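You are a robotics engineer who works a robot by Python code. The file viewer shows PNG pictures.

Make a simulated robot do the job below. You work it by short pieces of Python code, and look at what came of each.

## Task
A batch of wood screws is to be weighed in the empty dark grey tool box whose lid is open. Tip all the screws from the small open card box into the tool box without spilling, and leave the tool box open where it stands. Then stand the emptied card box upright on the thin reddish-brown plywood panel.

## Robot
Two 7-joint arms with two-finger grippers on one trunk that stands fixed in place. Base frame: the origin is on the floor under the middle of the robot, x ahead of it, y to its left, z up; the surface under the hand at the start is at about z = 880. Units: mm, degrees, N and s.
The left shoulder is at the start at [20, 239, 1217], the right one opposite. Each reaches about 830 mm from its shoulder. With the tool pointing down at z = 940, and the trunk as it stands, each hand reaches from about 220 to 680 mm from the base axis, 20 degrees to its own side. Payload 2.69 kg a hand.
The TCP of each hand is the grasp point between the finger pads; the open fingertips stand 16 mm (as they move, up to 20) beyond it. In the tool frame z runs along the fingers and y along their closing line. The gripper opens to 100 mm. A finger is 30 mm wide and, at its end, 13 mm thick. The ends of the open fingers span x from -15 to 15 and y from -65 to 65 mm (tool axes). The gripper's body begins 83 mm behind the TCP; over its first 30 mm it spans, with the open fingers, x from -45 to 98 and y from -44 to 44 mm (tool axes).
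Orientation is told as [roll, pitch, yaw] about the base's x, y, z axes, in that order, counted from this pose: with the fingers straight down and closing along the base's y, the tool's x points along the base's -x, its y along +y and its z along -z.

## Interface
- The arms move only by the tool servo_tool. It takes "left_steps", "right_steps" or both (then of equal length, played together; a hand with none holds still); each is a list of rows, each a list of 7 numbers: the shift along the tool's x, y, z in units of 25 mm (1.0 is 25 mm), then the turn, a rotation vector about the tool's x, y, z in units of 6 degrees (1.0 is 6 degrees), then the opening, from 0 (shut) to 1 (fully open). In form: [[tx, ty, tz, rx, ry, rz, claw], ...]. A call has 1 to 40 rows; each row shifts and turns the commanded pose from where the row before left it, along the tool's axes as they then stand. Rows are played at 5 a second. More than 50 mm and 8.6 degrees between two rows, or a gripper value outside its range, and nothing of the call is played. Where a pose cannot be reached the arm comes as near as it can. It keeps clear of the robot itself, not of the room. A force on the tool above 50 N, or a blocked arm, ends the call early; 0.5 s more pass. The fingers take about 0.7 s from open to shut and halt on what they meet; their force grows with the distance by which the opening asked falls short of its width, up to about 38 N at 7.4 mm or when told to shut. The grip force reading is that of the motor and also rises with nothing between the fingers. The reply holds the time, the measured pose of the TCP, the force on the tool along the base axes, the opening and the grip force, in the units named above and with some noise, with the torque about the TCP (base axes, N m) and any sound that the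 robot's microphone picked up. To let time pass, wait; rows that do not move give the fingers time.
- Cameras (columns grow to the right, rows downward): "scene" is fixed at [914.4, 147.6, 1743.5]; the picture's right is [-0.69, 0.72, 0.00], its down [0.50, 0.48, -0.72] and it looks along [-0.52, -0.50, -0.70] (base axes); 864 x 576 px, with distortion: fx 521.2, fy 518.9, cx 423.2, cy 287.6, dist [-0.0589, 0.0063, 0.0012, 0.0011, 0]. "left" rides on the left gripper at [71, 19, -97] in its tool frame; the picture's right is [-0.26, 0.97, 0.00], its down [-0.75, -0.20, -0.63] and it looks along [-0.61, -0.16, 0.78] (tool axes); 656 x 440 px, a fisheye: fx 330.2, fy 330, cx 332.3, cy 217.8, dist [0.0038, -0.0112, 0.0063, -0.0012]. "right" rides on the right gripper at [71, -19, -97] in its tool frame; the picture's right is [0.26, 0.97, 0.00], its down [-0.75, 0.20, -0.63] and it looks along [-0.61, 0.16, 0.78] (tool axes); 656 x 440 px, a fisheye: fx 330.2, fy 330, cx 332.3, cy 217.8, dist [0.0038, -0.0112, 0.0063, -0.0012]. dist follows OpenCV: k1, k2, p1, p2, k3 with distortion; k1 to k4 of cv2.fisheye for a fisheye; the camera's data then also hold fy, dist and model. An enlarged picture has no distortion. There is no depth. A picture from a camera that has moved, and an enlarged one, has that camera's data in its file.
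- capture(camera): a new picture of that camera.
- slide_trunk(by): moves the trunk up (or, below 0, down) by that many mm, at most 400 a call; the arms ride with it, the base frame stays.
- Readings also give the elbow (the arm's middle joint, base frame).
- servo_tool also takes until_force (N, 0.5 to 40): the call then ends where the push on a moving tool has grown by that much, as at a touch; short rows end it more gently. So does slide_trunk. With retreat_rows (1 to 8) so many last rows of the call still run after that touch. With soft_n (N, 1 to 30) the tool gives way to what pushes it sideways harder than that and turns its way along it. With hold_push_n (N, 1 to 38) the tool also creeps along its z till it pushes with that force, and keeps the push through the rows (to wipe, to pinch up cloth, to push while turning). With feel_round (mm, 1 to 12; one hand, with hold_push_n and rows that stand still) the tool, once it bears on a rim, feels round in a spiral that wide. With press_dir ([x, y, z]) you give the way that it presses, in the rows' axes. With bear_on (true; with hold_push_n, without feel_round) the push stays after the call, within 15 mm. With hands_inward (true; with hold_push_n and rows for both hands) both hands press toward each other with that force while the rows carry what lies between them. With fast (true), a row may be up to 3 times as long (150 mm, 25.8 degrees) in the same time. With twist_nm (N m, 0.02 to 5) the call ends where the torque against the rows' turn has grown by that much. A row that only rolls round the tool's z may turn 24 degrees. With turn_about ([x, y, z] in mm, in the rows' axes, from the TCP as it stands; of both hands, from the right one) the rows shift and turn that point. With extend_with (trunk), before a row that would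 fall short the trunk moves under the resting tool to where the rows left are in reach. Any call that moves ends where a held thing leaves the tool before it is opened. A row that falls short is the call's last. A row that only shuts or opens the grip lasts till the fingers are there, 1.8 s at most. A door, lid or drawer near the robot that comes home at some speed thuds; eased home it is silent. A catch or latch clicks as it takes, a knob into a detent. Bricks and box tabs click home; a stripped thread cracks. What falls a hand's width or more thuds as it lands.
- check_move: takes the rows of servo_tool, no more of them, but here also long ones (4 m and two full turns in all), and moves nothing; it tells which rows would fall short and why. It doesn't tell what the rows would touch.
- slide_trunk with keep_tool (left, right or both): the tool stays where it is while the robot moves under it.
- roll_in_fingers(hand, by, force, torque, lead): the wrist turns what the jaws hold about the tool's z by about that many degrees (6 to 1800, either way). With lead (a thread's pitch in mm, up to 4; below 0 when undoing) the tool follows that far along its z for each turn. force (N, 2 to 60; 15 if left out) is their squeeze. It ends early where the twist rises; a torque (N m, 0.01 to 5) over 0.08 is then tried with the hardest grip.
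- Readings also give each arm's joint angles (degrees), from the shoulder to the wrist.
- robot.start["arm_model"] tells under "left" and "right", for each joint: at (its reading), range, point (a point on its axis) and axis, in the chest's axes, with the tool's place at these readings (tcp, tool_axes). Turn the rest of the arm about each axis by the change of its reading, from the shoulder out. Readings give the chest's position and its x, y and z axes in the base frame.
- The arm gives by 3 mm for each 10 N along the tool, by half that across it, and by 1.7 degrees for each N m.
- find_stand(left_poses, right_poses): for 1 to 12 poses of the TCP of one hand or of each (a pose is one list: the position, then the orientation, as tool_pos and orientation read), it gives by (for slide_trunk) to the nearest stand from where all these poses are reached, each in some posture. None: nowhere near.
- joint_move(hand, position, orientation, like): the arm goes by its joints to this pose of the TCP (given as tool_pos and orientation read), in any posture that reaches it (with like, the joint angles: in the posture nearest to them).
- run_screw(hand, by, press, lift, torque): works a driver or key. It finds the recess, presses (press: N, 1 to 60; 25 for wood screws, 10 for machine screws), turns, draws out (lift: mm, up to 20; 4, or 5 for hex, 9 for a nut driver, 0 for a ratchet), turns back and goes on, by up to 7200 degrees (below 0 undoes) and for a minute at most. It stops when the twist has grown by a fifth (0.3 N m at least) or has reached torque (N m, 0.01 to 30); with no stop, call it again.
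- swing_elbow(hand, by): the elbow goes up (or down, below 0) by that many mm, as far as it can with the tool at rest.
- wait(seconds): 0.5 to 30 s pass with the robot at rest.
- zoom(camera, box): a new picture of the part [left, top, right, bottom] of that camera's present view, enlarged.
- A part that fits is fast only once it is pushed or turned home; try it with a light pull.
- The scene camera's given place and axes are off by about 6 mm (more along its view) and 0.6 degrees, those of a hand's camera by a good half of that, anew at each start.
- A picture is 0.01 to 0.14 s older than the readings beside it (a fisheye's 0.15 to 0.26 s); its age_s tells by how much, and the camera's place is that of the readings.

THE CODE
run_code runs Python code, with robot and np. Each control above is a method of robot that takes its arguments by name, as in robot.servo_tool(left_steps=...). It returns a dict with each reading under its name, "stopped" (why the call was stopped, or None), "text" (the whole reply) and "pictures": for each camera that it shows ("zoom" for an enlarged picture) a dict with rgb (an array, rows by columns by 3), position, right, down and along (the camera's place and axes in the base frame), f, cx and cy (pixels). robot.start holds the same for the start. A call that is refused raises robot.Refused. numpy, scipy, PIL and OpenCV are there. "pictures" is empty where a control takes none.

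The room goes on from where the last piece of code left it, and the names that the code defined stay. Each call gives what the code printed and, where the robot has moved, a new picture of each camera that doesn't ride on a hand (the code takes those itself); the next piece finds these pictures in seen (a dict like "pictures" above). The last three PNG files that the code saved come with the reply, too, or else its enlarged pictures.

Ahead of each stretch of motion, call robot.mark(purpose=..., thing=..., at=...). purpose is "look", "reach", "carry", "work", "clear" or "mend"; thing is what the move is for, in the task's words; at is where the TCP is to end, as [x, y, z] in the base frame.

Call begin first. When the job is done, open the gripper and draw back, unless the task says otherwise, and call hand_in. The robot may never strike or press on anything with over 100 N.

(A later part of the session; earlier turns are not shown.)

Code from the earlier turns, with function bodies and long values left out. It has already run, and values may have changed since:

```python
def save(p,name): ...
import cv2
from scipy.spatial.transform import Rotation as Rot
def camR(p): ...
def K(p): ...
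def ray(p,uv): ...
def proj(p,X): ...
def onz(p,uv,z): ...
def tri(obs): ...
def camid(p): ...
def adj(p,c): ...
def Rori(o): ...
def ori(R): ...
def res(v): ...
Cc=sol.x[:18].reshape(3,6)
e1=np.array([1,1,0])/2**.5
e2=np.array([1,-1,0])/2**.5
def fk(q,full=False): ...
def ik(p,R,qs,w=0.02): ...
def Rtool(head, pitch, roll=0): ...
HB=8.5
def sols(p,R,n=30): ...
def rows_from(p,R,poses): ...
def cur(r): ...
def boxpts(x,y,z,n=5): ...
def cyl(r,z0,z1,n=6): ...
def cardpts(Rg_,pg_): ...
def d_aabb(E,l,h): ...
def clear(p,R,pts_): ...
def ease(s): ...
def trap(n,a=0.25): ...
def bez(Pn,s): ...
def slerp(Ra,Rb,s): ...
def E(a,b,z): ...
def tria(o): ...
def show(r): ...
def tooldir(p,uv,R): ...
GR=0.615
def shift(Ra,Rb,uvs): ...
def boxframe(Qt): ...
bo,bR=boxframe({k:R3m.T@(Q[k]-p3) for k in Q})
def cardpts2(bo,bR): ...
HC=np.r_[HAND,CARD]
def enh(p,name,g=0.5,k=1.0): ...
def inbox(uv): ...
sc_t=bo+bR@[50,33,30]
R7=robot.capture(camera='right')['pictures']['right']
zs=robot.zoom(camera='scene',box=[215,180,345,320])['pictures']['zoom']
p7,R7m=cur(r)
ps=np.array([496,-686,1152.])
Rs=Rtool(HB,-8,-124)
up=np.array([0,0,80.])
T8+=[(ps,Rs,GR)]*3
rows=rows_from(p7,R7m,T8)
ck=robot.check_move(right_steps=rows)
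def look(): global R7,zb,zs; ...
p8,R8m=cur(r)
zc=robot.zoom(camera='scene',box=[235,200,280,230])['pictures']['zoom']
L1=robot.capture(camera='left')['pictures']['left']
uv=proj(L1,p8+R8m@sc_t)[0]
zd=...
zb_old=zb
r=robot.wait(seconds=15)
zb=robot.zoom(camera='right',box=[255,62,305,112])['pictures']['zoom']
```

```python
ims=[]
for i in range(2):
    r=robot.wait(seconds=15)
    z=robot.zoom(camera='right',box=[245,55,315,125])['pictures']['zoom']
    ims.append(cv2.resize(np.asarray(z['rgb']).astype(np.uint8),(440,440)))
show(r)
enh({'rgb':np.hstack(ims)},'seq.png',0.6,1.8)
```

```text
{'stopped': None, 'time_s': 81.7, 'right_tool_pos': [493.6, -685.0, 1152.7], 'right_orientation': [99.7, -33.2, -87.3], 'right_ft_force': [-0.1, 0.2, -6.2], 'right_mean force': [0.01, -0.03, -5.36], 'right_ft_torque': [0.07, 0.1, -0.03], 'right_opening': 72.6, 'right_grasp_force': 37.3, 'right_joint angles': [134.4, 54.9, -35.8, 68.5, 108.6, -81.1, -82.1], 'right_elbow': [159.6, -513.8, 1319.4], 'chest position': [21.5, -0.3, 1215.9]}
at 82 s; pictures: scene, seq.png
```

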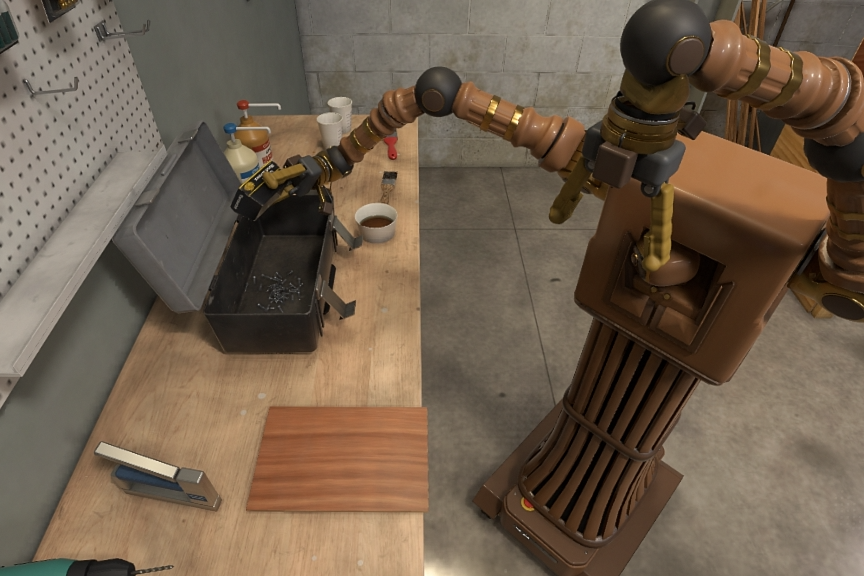

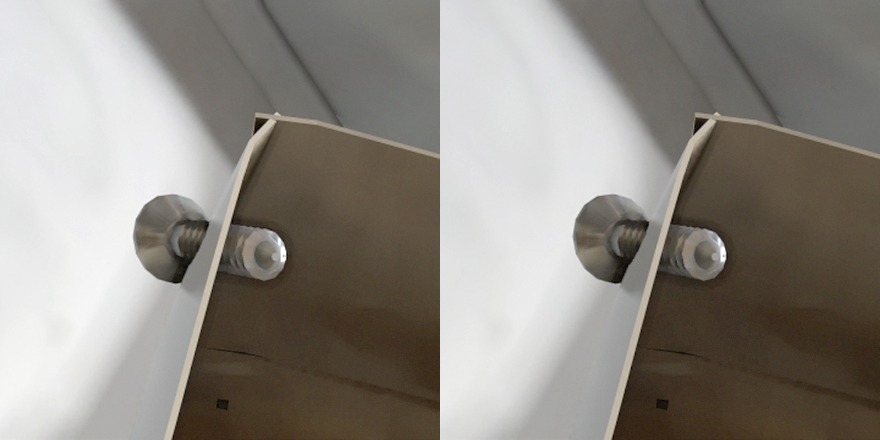

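```python
p8,R8m=cur(r)
Rn=Rtool(HB,46,-84)
pn=E(-105,845,1030)-Rn@sc_t
print(pn,bR.T@Rn.T@[0,0,-1])
T9=[(p8+(pn-p8)*s,slerp(R8m,Rn,s),GR) for s in trap(12,0.25)]
print([clear(p,R,HC) for p,R,c in T9])
rows=rows_from(p8,R8m,T9+[T9[-1]]*3);A=np.array(rows);print(np.linalg.norm(A[:,:3],axis=1).max()*25,np.linalg.norm(A[:,3:6],axis=1).max()*6)
ck=robot.check_move(right_steps=rows);print(ck['text'])
if 'every row' in ck['text'] and min(clear(p,R,HC)[0] for p,R,c in T9)>=18:
    robot.mark(purpose='mend',thing='let the last screw slide out of the card box into the tool box',at=[float(x) for x in pn])
    r=robot.servo_tool(right_steps=rows);show(r);look()
```

```text
[ 506.51 -691.39 1093.99] [ 0.67  0.69 -0.29]
[(27, 0), (31, 0), (37, 0), (39, 1), (41, 1), (42, 1), (39, 1), (36, 1), (35, 1), (35, 1), (35, 1), (35, 1)]
6.717026568628216 7.339131429882251
every row is in reach
{'stopped': None, 'time_s': 85.5, 'right_tool_pos': [508.5, -691.7, 1094.9], 'right_orientation': [43.9, 3.7, -85.5], 'right_ft_force': [0.1, 0.2, -5.6], 'right_mean force': [-0.1, -0.07, -5.16], 'right_ft_torque': [0.07, 0.03, 0.02], 'right_opening': 72.6, 'right_grasp_force': 37.7, 'right_joint angles': [123.5, 36.5, -53.9, 55.7, 80.2, -66.5, -3.3], 'right_elbow': [229.9, -451.8, 1336.4], "right joints allow a turn about the tool's z of": [170.0, -170.0], 'chest position': [21.6, -1.0, 1215.6]}
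at 86 s; pictures: scene, r7.png, zb.png, zs.png
```

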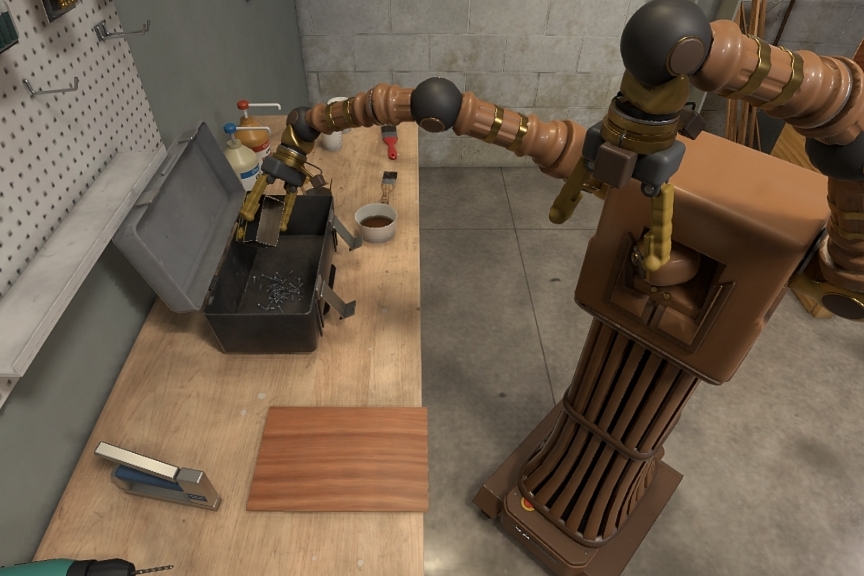

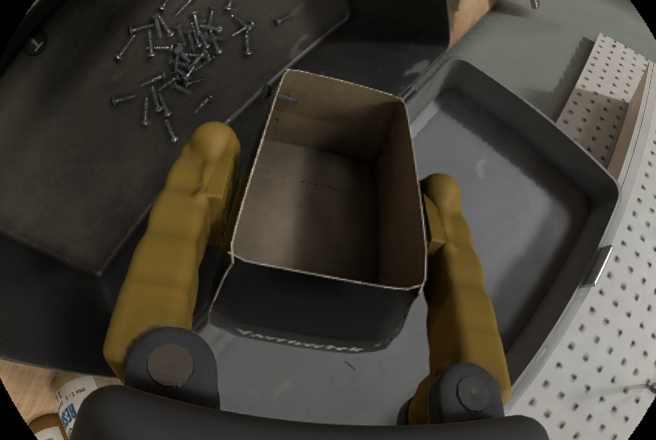

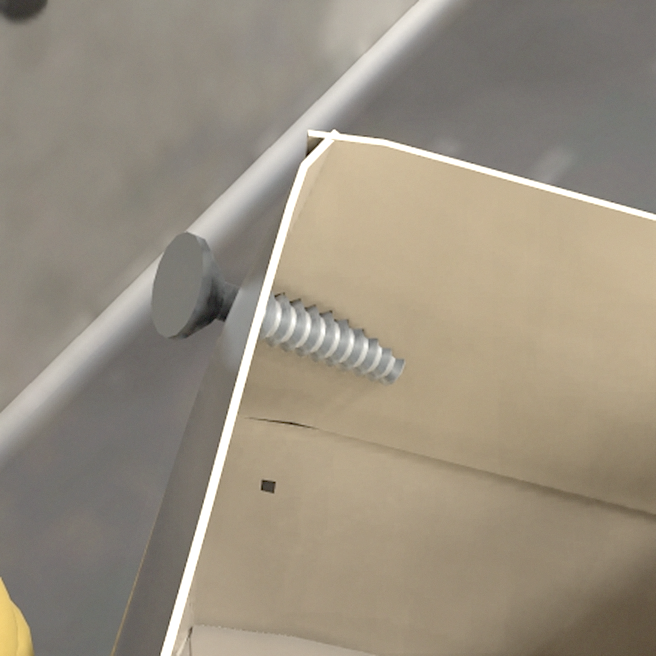

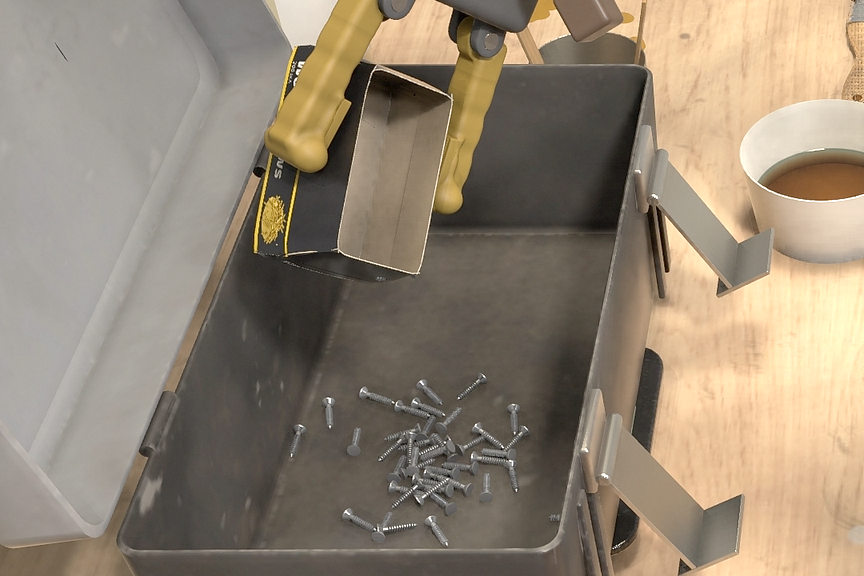

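```python
def zs_(): return robot.zoom(camera='right',box=[245,55,315,125])['pictures']['zoom']
def watch(ts):
    global r
    zz=[zs_()]
    for t in ts:
        r=robot.wait(seconds=t);zz.append(zs_())
    enh({'rgb':np.hstack([cv2.resize(np.asarray(z['rgb']).astype(np.uint8),(400,400)) for z in zz])},'seq.png',0.7,1.5)
    return zz
zz=watch([5,15])
for a,b in zip(zz[:-1],zz[1:]): print(shift(a,b,[(200,290),(235,260),(380,370),(365,160)]).round(1).tolist())
```

```text
[[0.0, -8.0], [35.5, -55.20000076293945], [9.899999618530273, -16.399999618530273], [-3.799999952316284, 0.20000000298023224]]
[[-0.6000000238418579, 1.399999976158142], [-2.700000047683716, 7.800000190734863], [-0.20000000298023224, 0.30000001192092896], [-0.10000000149011612, 0.30000001192092896]]
at 106 s; pictures: scene, seq.png
```

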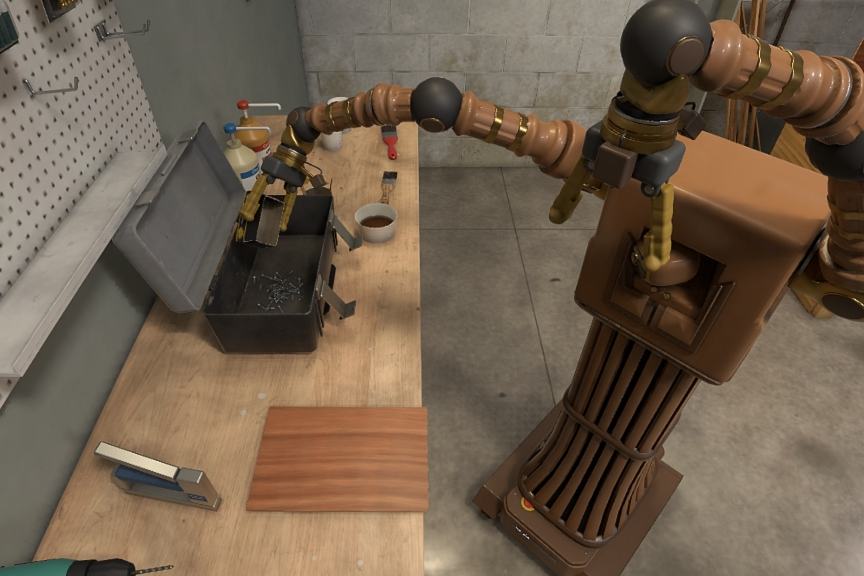

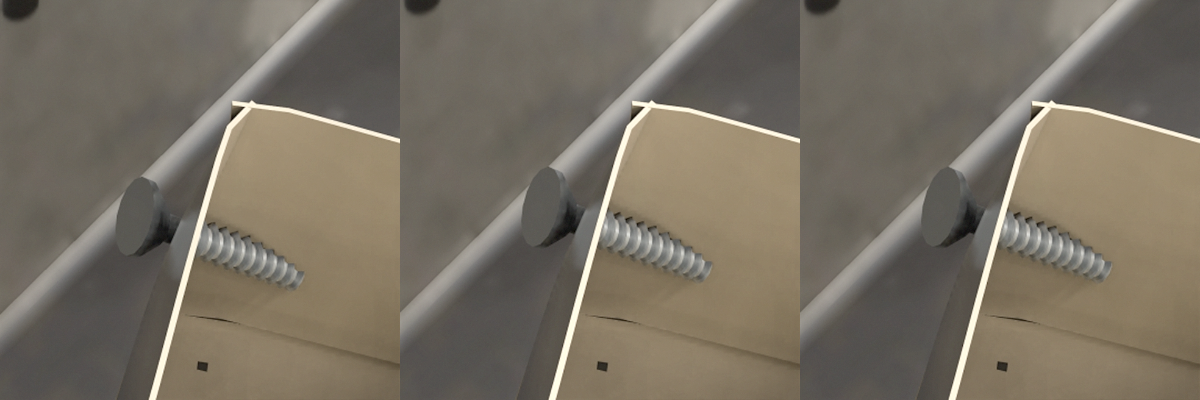

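```python
def hold(n=40):
    global r
    r=robot.servo_tool(right_steps=[[0,0,0,0,0,0,GR]]*n)
zz=[zs_()]
for i in range(2):
    hold(30);zz.append(zs_())
show(r)
def strip(zz): enh({'rgb':np.hstack([cv2.resize(np.asarray(z['rgb']).astype(np.uint8),(400,400)) for z in zz])},'seq.png',0.7,1.5)
strip(zz)
```

```text
{'stopped': None, 'time_s': 117.7, 'right_tool_pos': [508.5, -691.7, 1095.0], 'right_orientation': [43.9, 3.5, -85.4], 'right_ft_force': [0.2, 0.6, -5.7], 'right_mean force': [0.04, 0.05, -5.49], 'right_ft_torque': [0.05, 0.04, 0.03], 'right_opening': 72.6, 'right_grasp_force': 38.1, 'right_joint angles': [123.5, 36.5, -53.9, 55.7, 80.2, -66.5, -3.3], 'right_elbow': [229.9, -451.8, 1336.4], "right joints allow a turn about the tool's z of": [170.0, -170.0], 'chest position': [21.5, -0.8, 1215.6]}
at 118 s; pictures: scene, seq.png
```

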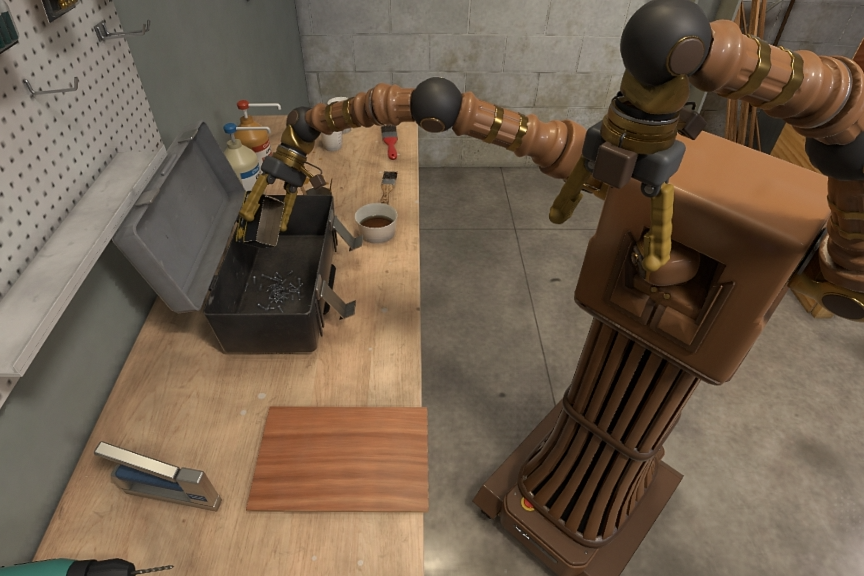

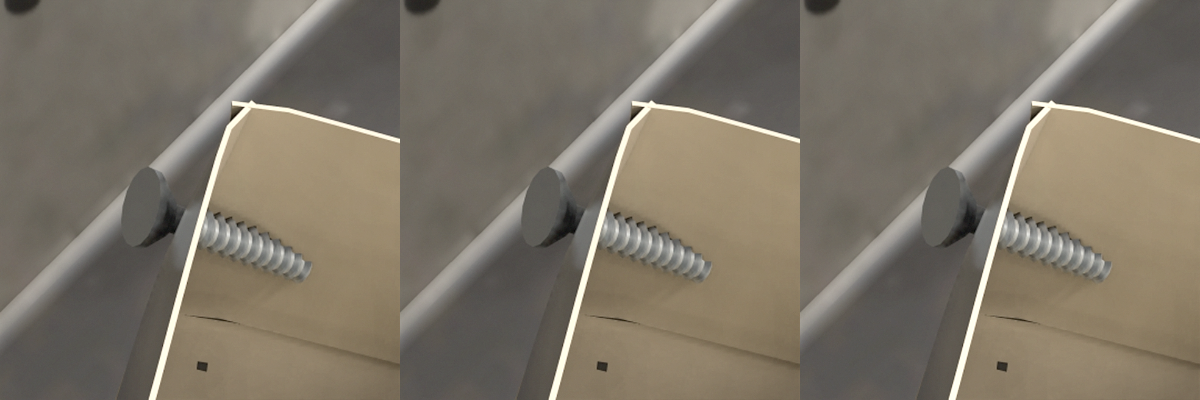

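```python
p9,R9m=cur(r)
def Rscr(beta,o,al):
    b,o_=np.radians(beta),np.radians(o)
    m=np.array([0,0.981,0.196]);fu=np.array([1.,0,0]);u_=np.array([0,-0.196,0.981])
    w=-np.sin(b)*fu+np.cos(b)*u_;L=np.cos(b)*fu+np.sin(b)*u_
    Z=np.array([0,0,1.])
    Wm=np.c_[np.cos(o_)*e1-np.sin(o_)*Z,np.sin(o_)*e1+np.cos(o_)*Z,e2]
    Rbox=Rot.from_euler('z',al,degrees=True).as_matrix()@Wm@np.c_[m,w,L].T
    U,_,Vt=np.linalg.svd(Rbox@bR.T);return U@Vt
Rsc=Rscr(52,6,4)
head_t=bo+bR@[44,36,41]
seam_t=bo+bR@[51.5,30.8,34]
psc=E(60,812,1020)-Rsc@seam_t
print(psc,Rsc,'head',[(psc+Rsc@head_t)@v for v in(e1,e2,[0,0,1])])
for nm,x in {'tip1':(8,-47,12),'tip2':(-8,-47,12),'tip3':(8,47,12),'tip4':(-8,47,12),'cam':(98,-19,-97),'A':bo+bR@[47,27,53],'B':bo+bR@[47,-27,53],'crease':bo+bR@[54,33,23],'botL':bo+bR@[54,33,0],'botR':bo+bR@[54,-33,0],'nearbot':bo+bR@[-54,33,0]}.items():
    X=psc+Rsc@np.array(x);print(nm,round(X@e1,1),round(X@e2,1),round(X[2],1))
print(robot.check_move(right_steps=rows_from(p9,R9m,[(psc+[0,0,30],Rsc,GR),(psc+E(15,-10,-20),Rsc,GR)]))['text'])
print(ik(psc,Rsc,np.array(r['right_joint angles'])))
zt=robot.zoom(camera='scene',box=[195,280,335,360])['pictures']['zoom'];enh(zt,'zt.png',0.7,1.3)
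```

```text
[ 575.88 -527.55 1075.8 ] [[ 0.85 -0.5   0.18]
 [-0.42 -0.83 -0.36]
 [ 0.33  0.23 -0.92]] head [np.float64(67.41032233568922), np.float64(811.4706716316231), np.float64(1028.780485997917)]
tip1 79.4 781.0 1056.7
tip2 74.6 766.7 1051.4
tip3 -9.4 802.9 1078.2
tip4 -14.2 788.6 1073.0
cam 94.1 826.9 1192.5
A 62.5 824.4 1035.4
B 11.2 836.3 1047.4
crease 58.6 804.8 1011.2
botL 51.4 787.5 997.8
botR -11.3 802.1 1012.5
nearbot 55.6 720.5 1082.5
every row is in reach
(array([127.19,  22.57,  -5.78,  61.46, 147.62,  48.8 ,  24.44]), np.float64(0.032789880117761606))
at 118 s; pictures: scene, zt.png
```

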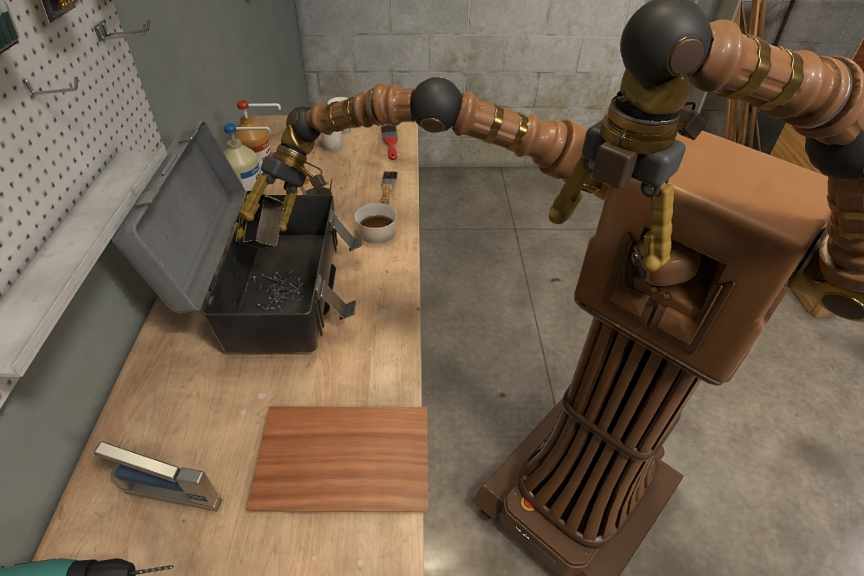

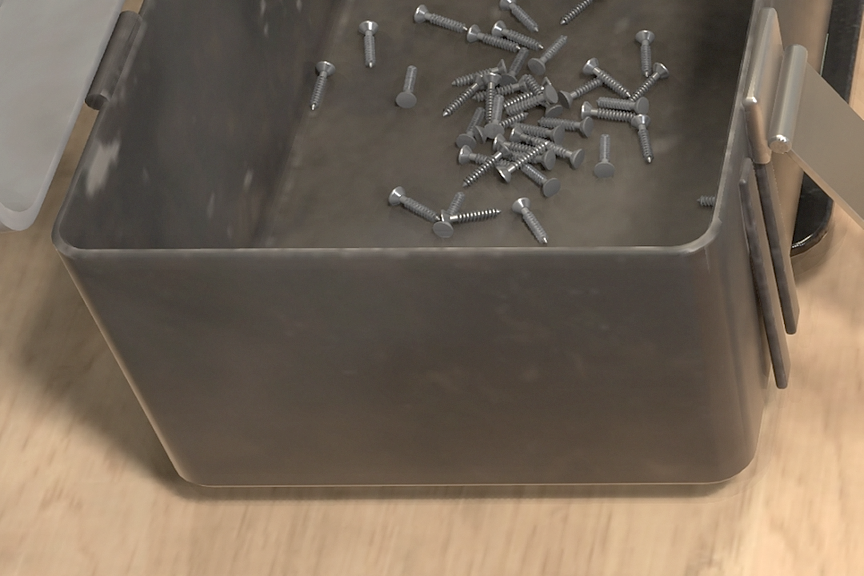

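```python
zq=robot.zoom(camera='right',box=[390,0,490,80])['pictures']['zoom'];enh(zq,'zq.png',0.7,1.5)
psc=E(60,838,1020)-Rsc@seam_t
q=np.array(r['right_joint angles'])
for s in np.linspace(0.1,1,10):
    q,e=ik(p9+(psc-p9)*s+[-20,0,0],slerp(R9m,Rsc,s),q,0.02);print(q.round(0),round(e,1),fk(q,True)[2][3].round(0))
print(np.degrees(np.linalg.norm(Rot.from_matrix(Rsc@R9m.T).as_rotvec())))
print(proj(zq,[E(76,e,1020) for e in(860,900,930,943)]))
```

```text
[125.  30. -54.  66.  84. -59.   3.] 0.0 [ 249. -424. 1353.]
[125.  25. -54.  72.  88. -53.  11.] 0.0 [ 261. -397. 1365.]
[125.  20. -54.  77.  90. -47.  22.] 0.0 [ 273. -370. 1372.]
[124.  14. -54.  80.  91. -42.  36.] 0.0 [ 285. -343. 1372.]
[122.   9. -55.  81.  89. -39.  54.] 0.0 [ 298. -315. 1366.]
[118.   4. -58.  80.  84. -39.  75.] 0.0 [ 310. -287. 1352.]
[114.  -0. -62.  77.  79. -42.  97.] 0.0 [ 321. -264. 1333.]
[110.  -3. -67.  73.  74. -47. 118.] 0.0 [ 329. -250. 1313.]
[106.  -4. -71.  67.  69. -54. 139.] 0.0 [ 334. -246. 1296.]
[103.  -3. -74.  59.  66. -61. 157.] 0.0 [ 337. -251. 1282.]
118.00861447518507
[[ 412.95 -185.92]
 [ 383.37  150.93]
 [ 366.49  343.16]
 [ 360.2   414.75]]
at 118 s; pictures: zq.png
```

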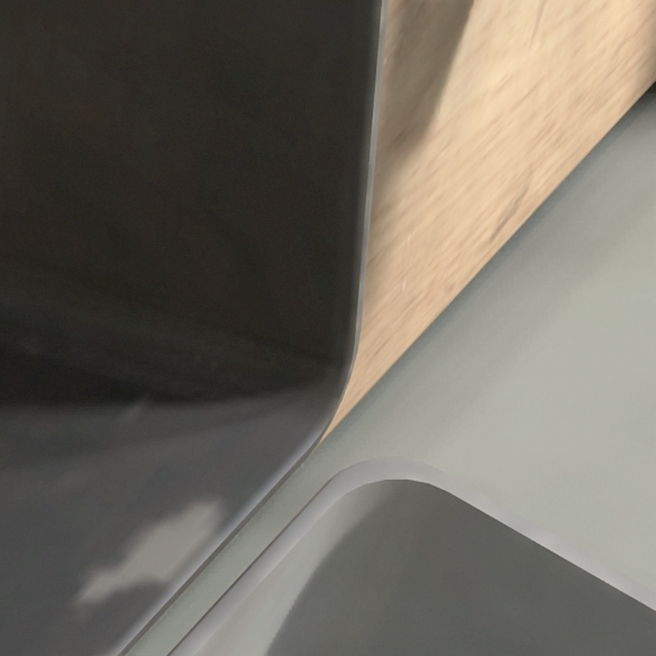

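```python
Rz=Rot.from_euler('z',90,degrees=True).as_matrix()
Rsc=Rz@Rscr(52,6,4)
psc=E(-95,760,1022)-Rsc@seam_t
def report(p,R):
    for nm,x in {'head':head_t,'seam':seam_t,'tip1':(8,-47,12),'tip2':(-8,-47,12),'cam':(98,-19,-97),'A':bo+bR@[47,27,53],'crease':bo+bR@[54,33,23],'botL':bo+bR@[54,33,0],'nearbot':bo+bR@[-54,33,0]}.items():
        X=p+R@np.array(x);print(nm,round(X@e1,1),round(X@e2,1),round(X[2],1))
report(psc,Rsc)
print(np.degrees(np.linalg.norm(Rot.from_matrix(Rsc@R9m.T).as_rotvec())))
T10=[(p9+(psc-p9)*s,slerp(R9m,Rsc,min(1,s*1.1)),GR) for s in trap(12,0.3)]
print([clear(p,R,HC) for p,R,c in T10])
q=np.array(r['right_joint angles'])
for p,R,c in T10[2::3]:
    q,e=ik(p+[-20,0,0],R,q,0.02);print(q.round(0),round(e,1),fk(q,True)[2][3].round(0))
rows=rows_from(p9,R9m,T10);A=np.array(rows);print(np.linalg.norm(A[:,:3],axis=1).max()*25,np.linalg.norm(A[:,3:6],axis=1).max()*6)
ck=robot.check_move(right_steps=rows);print(ck['text'])
if 'every row' in ck['text'] and min(clear(p,R,HC)[0] for p,R,c in T10)>=10:
    robot.mark(purpose='mend',thing='comb the caught screw out of the card box on the tool box rim',at=[float(x) for x in psc])
    r=robot.servo_tool(right_steps=rows);show(r)
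    R7=robot.capture(camera='right')['pictures']['right'];save(R7,'r7.png')
    pa,Ra=cur(r)
    def zat(cam,X,half):
        pic=robot.capture(camera=cam)['pictures'][cam];uv=proj(pic,X)[0]
        if cam=='scene': uv=proj(adj(pic,Cc[0]),X)[0]
        l=max(0,int(uv[0]-half*(1.5 if cam=='scene' else 1)));t=max(0,int(uv[1]-half))
        return robot.zoom(camera=cam,box=[l,t,l+int(2*half*(1.5 if cam=='scene' else 1)),t+2*half])['pictures']['zoom']
    zc=zat('scene',pa+Ra@head_t,30);enh(zc,'zc.png',0.7,1.5)
    zd=zat('left',pa+Ra@head_t,30);enh(zd,'zd.png',0.7,1.5)
```

```text
head -95.5 752.6 1030.8
seam -95.0 760.0 1022.0
tip1 -126.0 740.6 1058.7
tip2 -140.3 745.4 1053.4
cam -80.1 725.9 1194.5
A -82.6 757.5 1037.4
crease -102.2 761.4 1013.2
botL -119.5 768.6 999.8
nearbot -186.5 764.4 1084.5
41.27283598052122
[(34, 1), (37, 1), (43, 1), (50, 1), (48, 0), (40, 0), (35, 0), (30, 0), (25, 0), (20, 0), (16, 0), (15, 0)]
[123.  34. -56.  58.  78. -67.   4.] 0.0 [ 243. -440. 1338.]
[121.  30. -60.  59.  74. -71.  21.] 0.0 [ 257. -423. 1339.]
[118.  28. -63.  58.  70. -77.  38.] 0.0 [ 267. -415. 1332.]
[118.  27. -63.  60.  70. -78.  39.] 0.0 [ 269. -410. 1335.]
7.722411816211336 5.3763299500942185
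every row is in reach
{'stopped': None, 'time_s': 120.4, 'right_tool_pos': [467.0, -645.1, 1076.7], 'right_orientation': [14.1, 19.5, -116.4], 'right_ft_force': [0.6, 0.9, -5.7], 'right_ft_torque': [0.06, 0.01, 0.04], 'right_opening': 72.6, 'right_grasp_force': 37.9, 'right_joint angles': [119.2, 27.5, -63.1, 59.3, 70.1, -78.2, 39.3], 'right_elbow': [266.9, -412.1, 1340.1], "right joints allow a turn about the tool's z of": [130.0, -250.0], 'chest position': [21.2, -1.3, 1216.4]}
at 120 s; pictures: scene, r7.png, zc.png, zd.png
```

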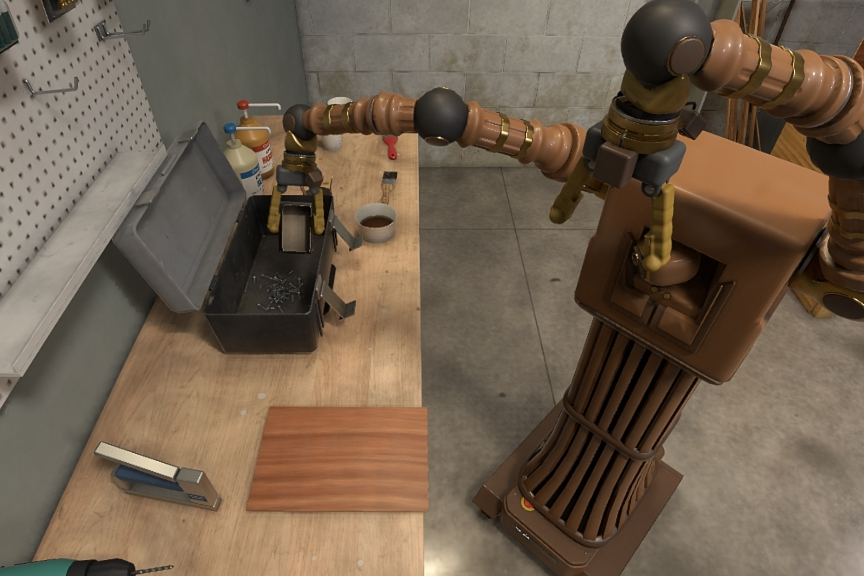

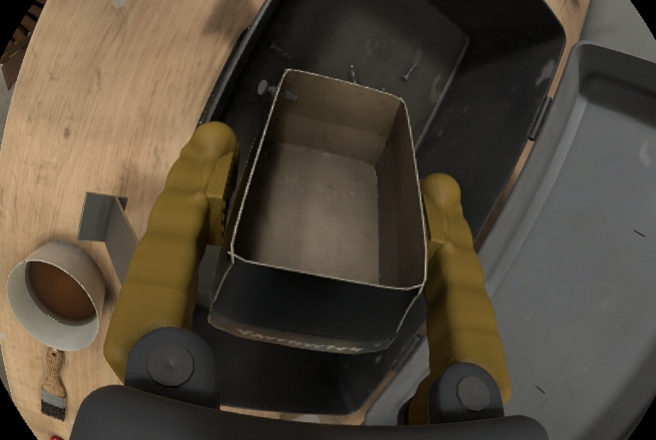

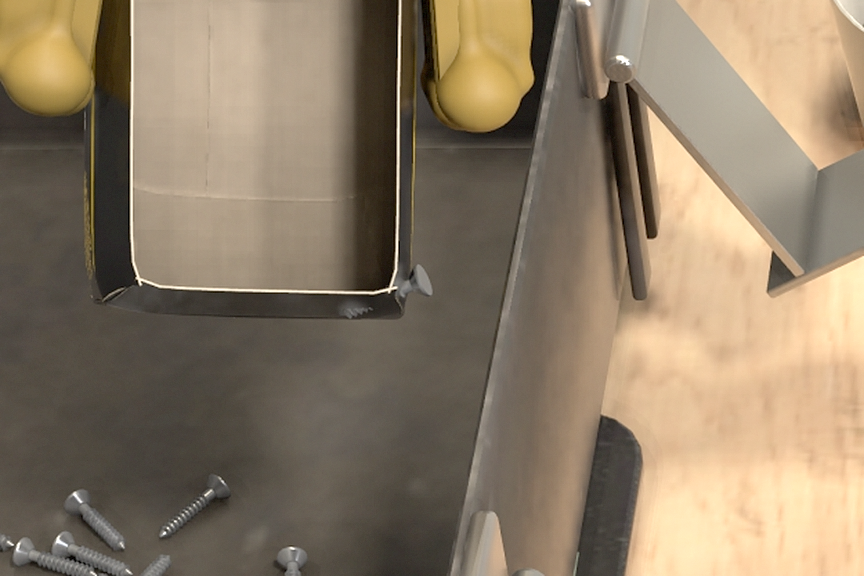

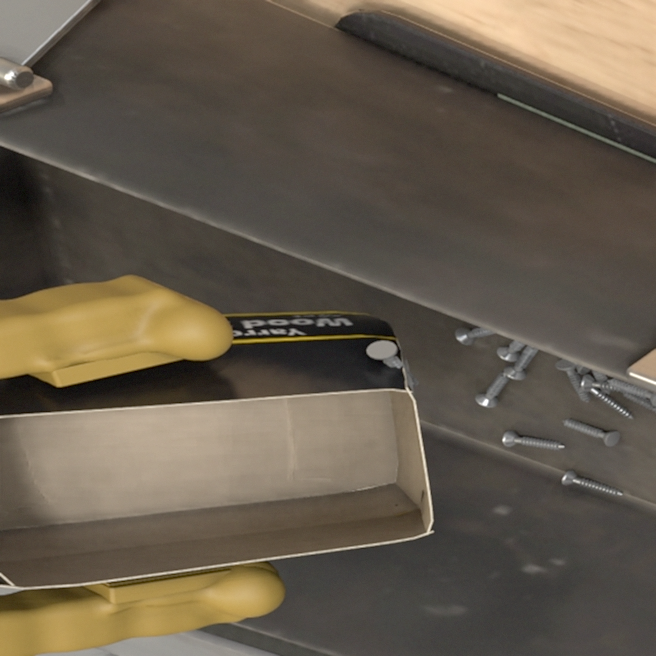

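```python
Sz=adj(zc,Cc[0]);Lz=adj(zd,Cc[1])
def Eco(X): return np.array([X@e1,X@e2,X[2]]).round(1)
M={}
for nm,a,b in(('head',(423,280),(381,349)),('A',(393,290),(411,390)),('B',(138,283),(431,532)),('tipball',(478,97),(208,335))):
    X,e=tri([(Sz,a),(Lz,b)]);M[nm]=X;print(nm,Eco(X),np.array(e),'box',bR.T@(Ra.T@(X-pa)-bo),'tool',Ra.T@(X-pa))
def plane(p,a,b):
    d=ray(p,[a,b]);n=np.cross(d[0],d[1]);return n/np.linalg.norm(n),p['position']
n1,o1=plane(Sz,(549,50),(453,560))
for uv in((10,147),(200,216),(400,292),(600,368)):
    d=ray(Lz,uv)[0];t=(o1-Lz['position'])@n1/(d@n1);print('rim inner',Eco(Lz['position']+t*d))
zb=robot.zoom(camera='right',box=[205,25,325,145])['pictures']['zoom'];enh(zb,'zb.png',0.7,1.5)
```

```text
head [ -98.2  758.1 1030.3] [0.54 0.54] box [41.5  31.97 36.88] tool [ 17.81 -30.94  49.44]
A [ -83.2  761.1 1040.1] [0.56 0.56] box [43.35 23.61 52.84] tool [ 33.51 -22.36  46.65]
B [ -71.8  812.4 1052.5] [0.89 0.89] box [ 42.74 -30.34  52.69] tool [32.43 31.59 46.23]
tipball [-120.3  744.  1063. ] [0.38 0.38] box [ 1.63 42.91 43.8 ] tool [ 13.18 -41.86   9.23]
rim inner [-204.1  743.6 1018. ]
rim inner [-156.3  743.6 1016.9]
rim inner [-101.   743.  1017.8]
rim inner [ -42.1  742.4 1018.6]
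at 120 s; pictures: zb.png
```

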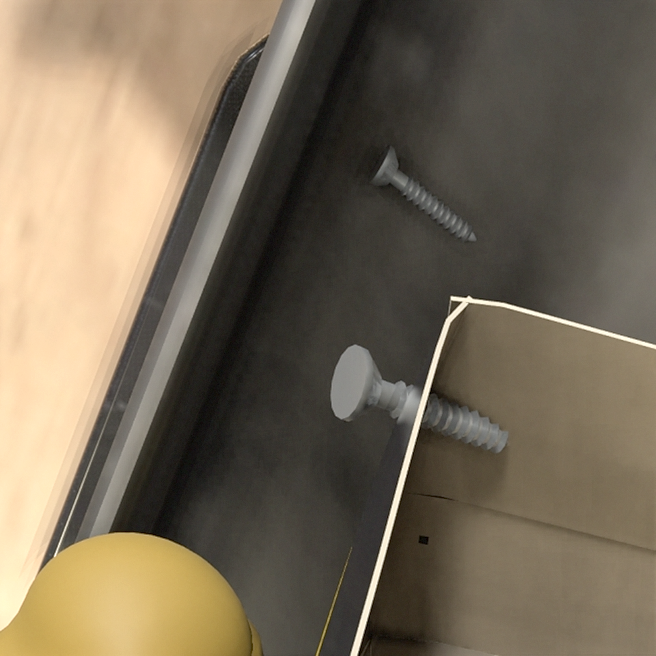

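```python
pa,Ra=cur(r)
steps=[3,4.5,4.5,3,1.5,1]+[0.6]*13
cum=np.cumsum(steps)
T11=[(pa-e2*c-np.array([0,0,min(4,c*0.3)]),Ra,GR) for c in cum]
robot.mark(purpose='mend',thing='comb the caught screw out of the card box on the tool box rim',at=[float(x) for x in pa-e2*21-[0,0,4]])
r=robot.servo_tool(right_steps=rows_from(pa,Ra,T11),until_force=2.0);show(r)
pb,Rb_=cur(r);print(Eco(pb)-Eco(pa))
def look3():
    global zb,zc,zd
    p,R=cur(r)
    zb=robot.zoom(camera='right',box=[205,25,325,145])['pictures']['zoom'];enh(zb,'zb.png',0.7,1.5)
    zc=zat('scene',p+R@head_t,30);enh(zc,'zc.png',0.7,1.5)
    zd=zat('left',p+R@head_t,30);enh(zd,'zd.png',0.7,1.5)
look3()
```

```text
{'stopped': "stopped in row 9 (right hand): the force on the tool changed by as much as was asked; the commanded pose now lies on the row's line, as far along as the tool got", 'time_s': 122.7, 'right_tool_pos': [454.2, -633.6, 1073.6], 'right_orientation': [13.8, 19.4, -116.7], 'right_ft_force': [1.0, -1.5, -4.2], 'right_ft_torque': [0.01, -0.05, -0.07], 'right_opening': 72.6, 'right_grasp_force': 38.1, 'right_joint angles': [121.2, 24.6, -63.2, 66.8, 70.1, -76.2, 35.7], 'right_elbow': [266.8, -397.8, 1354.1], "right joints allow a turn about the tool's z of": [130.0, -260.0], 'chest position': [21.5, -1.6, 1216.5]}
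[ -1.  -17.2  -3.1]
at 123 s; pictures: scene, zb.png, zc.png, zd.png
```

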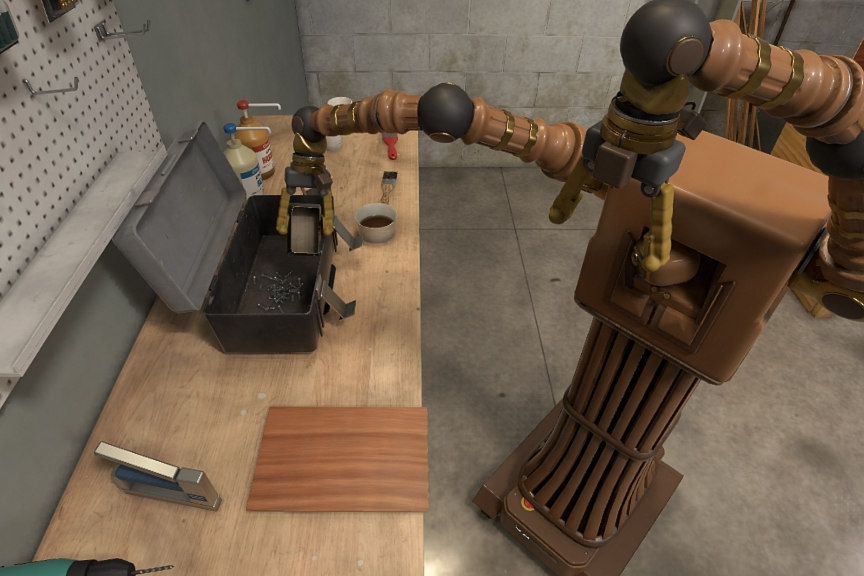

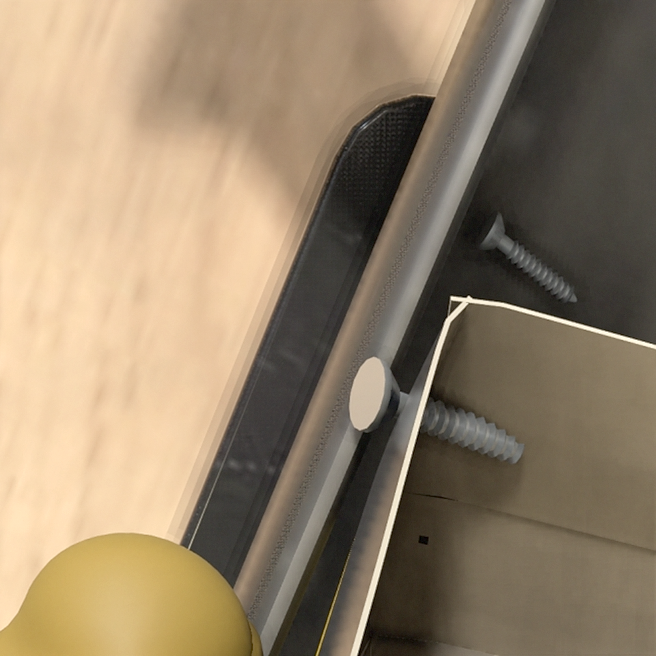

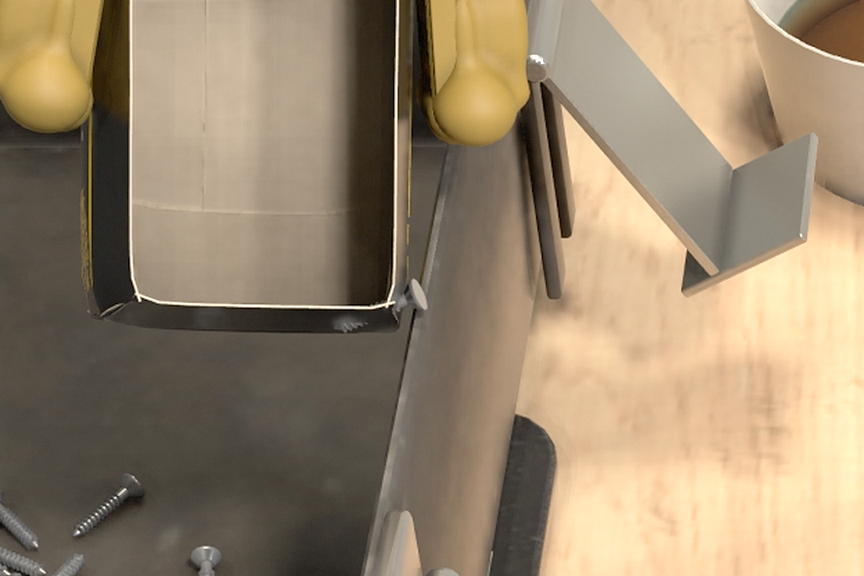

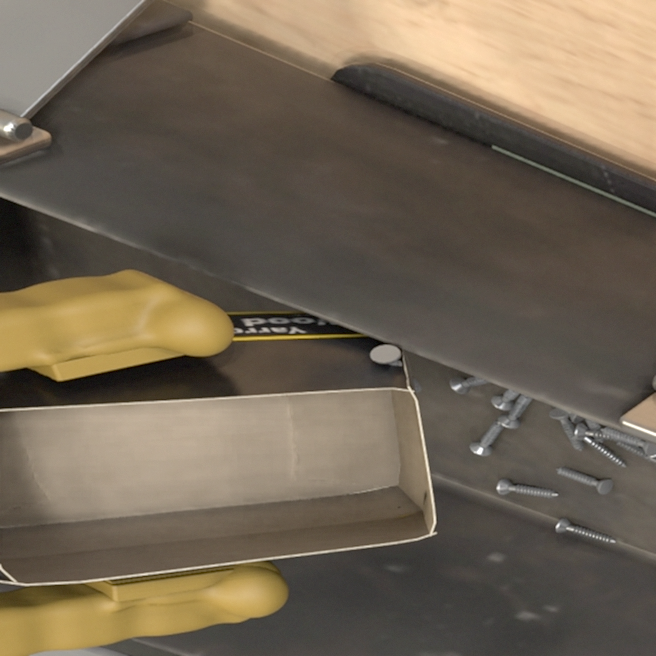

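```python
pb,Rb_=cur(r)
sw=Rb_@bR@np.array([-0.22,-0.19,0.955]);print(Eco(sw*10))
T12=[(pb-sw*c,Rb_,GR) for c in np.cumsum([1]+[1.5]*11)]
robot.mark(purpose='mend',thing='comb the caught screw out of the card box on the tool box rim',at=[float(x) for x in T12[-1][0]])
r=robot.servo_tool(right_steps=rows_from(pb,Rb_,T12),until_force=4.5);show(r)
print(Eco(cur(r)[0])-Eco(pb));look3()
```

```text
[ 6.2 -1.2  7.7]
{'stopped': "stopped in row 6 (right hand): the force on the tool changed by as much as was asked; the commanded pose now lies on the row's line, as far along as the tool got", 'time_s': 124.3, 'right_tool_pos': [453.5, -636.5, 1070.9], 'right_orientation': [14.2, 19.2, -116.8], 'right_ft_force': [2.2, -2.7, -4.9], 'right_ft_torque': [-0.05, -0.14, -0.11], 'right_opening': 72.6, 'right_grasp_force': 37.9, 'right_joint angles': [121.1, 25.0, -63.0, 66.7, 70.1, -75.8, 35.6], 'right_elbow': [266.3, -400.2, 1350.3], "right joints allow a turn about the tool's z of": [130.0, -260.0], 'chest position': [21.6, -1.7, 1216.4]}
[-2.5  1.5 -2.7]
at 124 s; pictures: scene, zb.png, zc.png, zd.png
```

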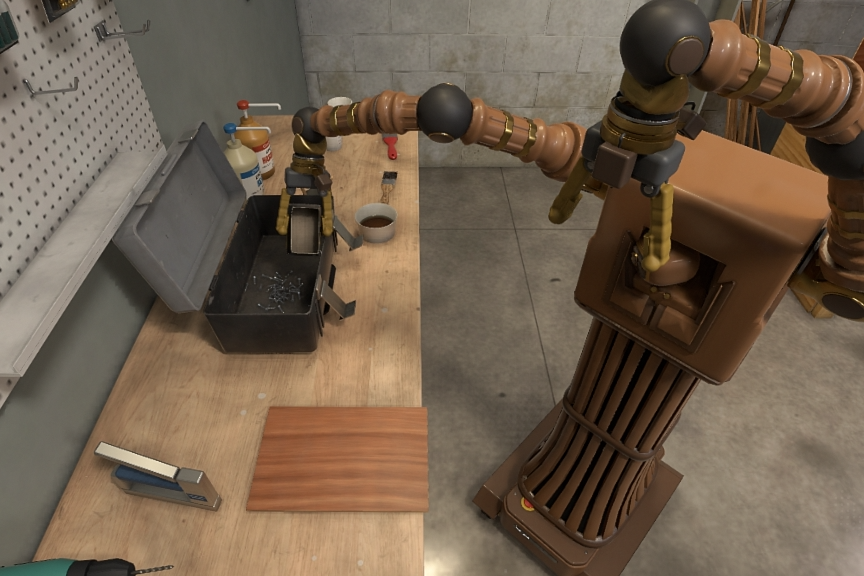

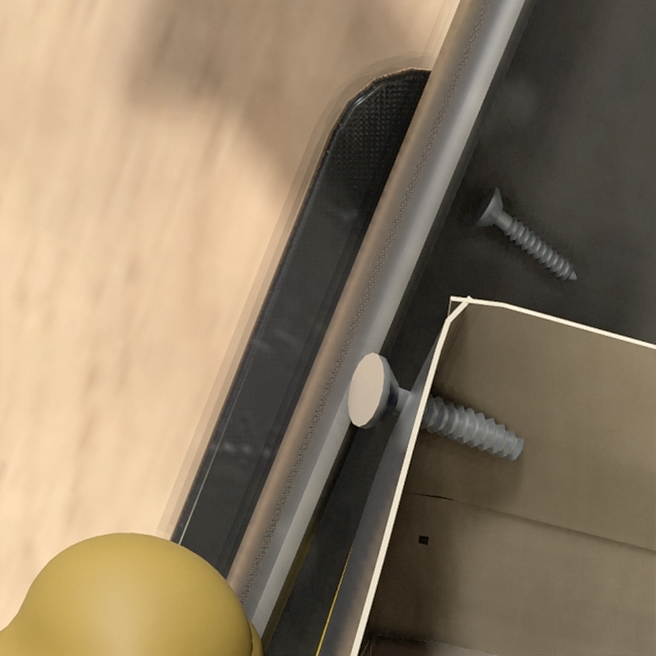

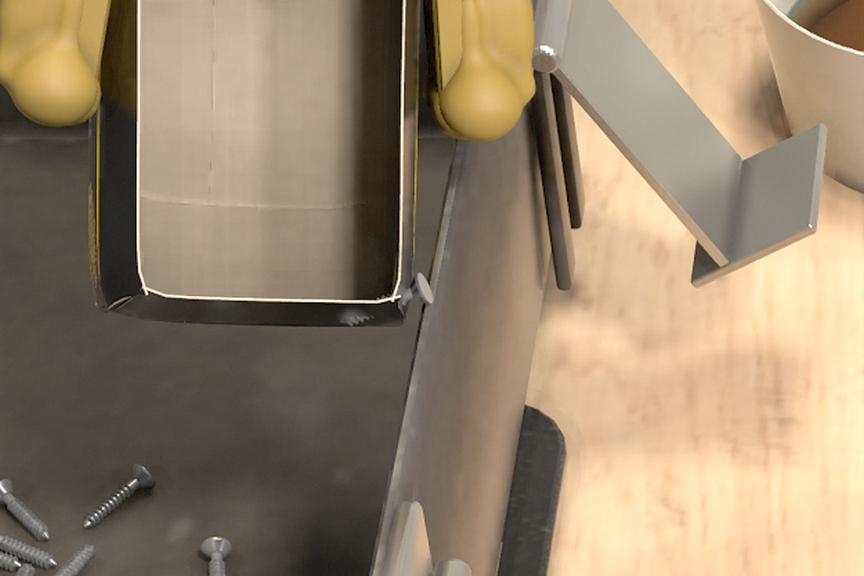

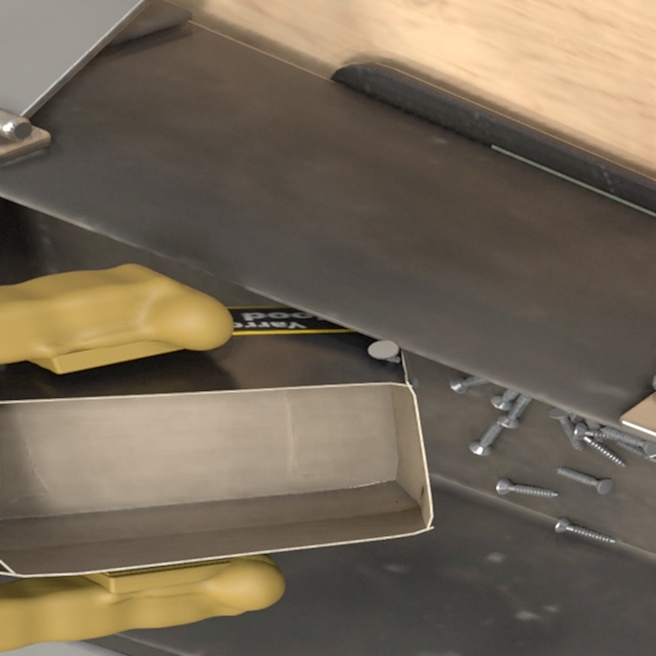

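```python
pc_,Rc_=cur(r)
g=np.array([[f_,33,u_] for f_ in np.linspace(-54,54,109) for u_ in np.linspace(0,53,107)])
Gt=bo+g@bR.T
def supp(p,R,zr=1016.):
    W=p+Gt@R.T;m=W[:,2]<zr;return (W[m]@e2).min()
print(supp(pb,Rb_),supp(pc_,Rc_))
uw=Rc_@bR[:,2];print(Eco(uw*10))
s0=supp(pc_,Rc_)+0.5
T13=[]
for c in np.cumsum([0.5]+[1.5]*11):
    p=pc_-uw*c;p=p+e2*(s0-supp(p,Rc_));T13.append((p,Rc_,GR))
print([Eco(p-pc_).tolist() for p,_,_ in T13])
robot.mark(purpose='mend',thing='comb the caught screw out of the card box on the tool box rim',at=[float(x) for x in T13[-1][0]])
r=robot.servo_tool(right_steps=rows_from(pc_,Rc_,T13),until_force=4.5);show(r)
print(Eco(cur(r)[0])-Eco(pc_));look3()
```

```text
741.0168464410973 741.5964541957401
[ 7.5 -3.1  5.8]
[[-0.4, 0.7, -0.3], [-1.5, 1.1, -1.2], [-2.6, 1.6, -2.0], [-3.8, 2.0, -2.9], [-4.9, 2.5, -3.8], [-6.0, 3.0, -4.6], [-7.2, 3.4, -5.5], [-8.3, 3.9, -6.4], [-9.4, 4.3, -7.3], [-10.6, 4.6, -8.1], [-11.7, 4.7, -9.0], [-12.8, 4.7, -9.9]]
{'stopped': None, 'time_s': 127.1, 'right_tool_pos': [448.9, -646.9, 1061.8], 'right_orientation': [13.8, 19.5, -116.7], 'right_ft_force': [1.3, -1.2, -4.3], 'right_ft_torque': [0.04, -0.07, -0.08], 'right_opening': 72.6, 'right_grasp_force': 37.9, 'right_joint angles': [120.1, 27.4, -62.4, 64.4, 69.6, -76.0, 35.3], 'right_elbow': [263.7, -411.0, 1342.2], "right joints allow a turn about the tool's z of": [130.0, -260.0], 'chest position': [21.5, -1.5, 1216.4]}
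[-10.6   4.1  -9.1]
at 127 s; pictures: scene, zb.png, zc.png, zd.png
```

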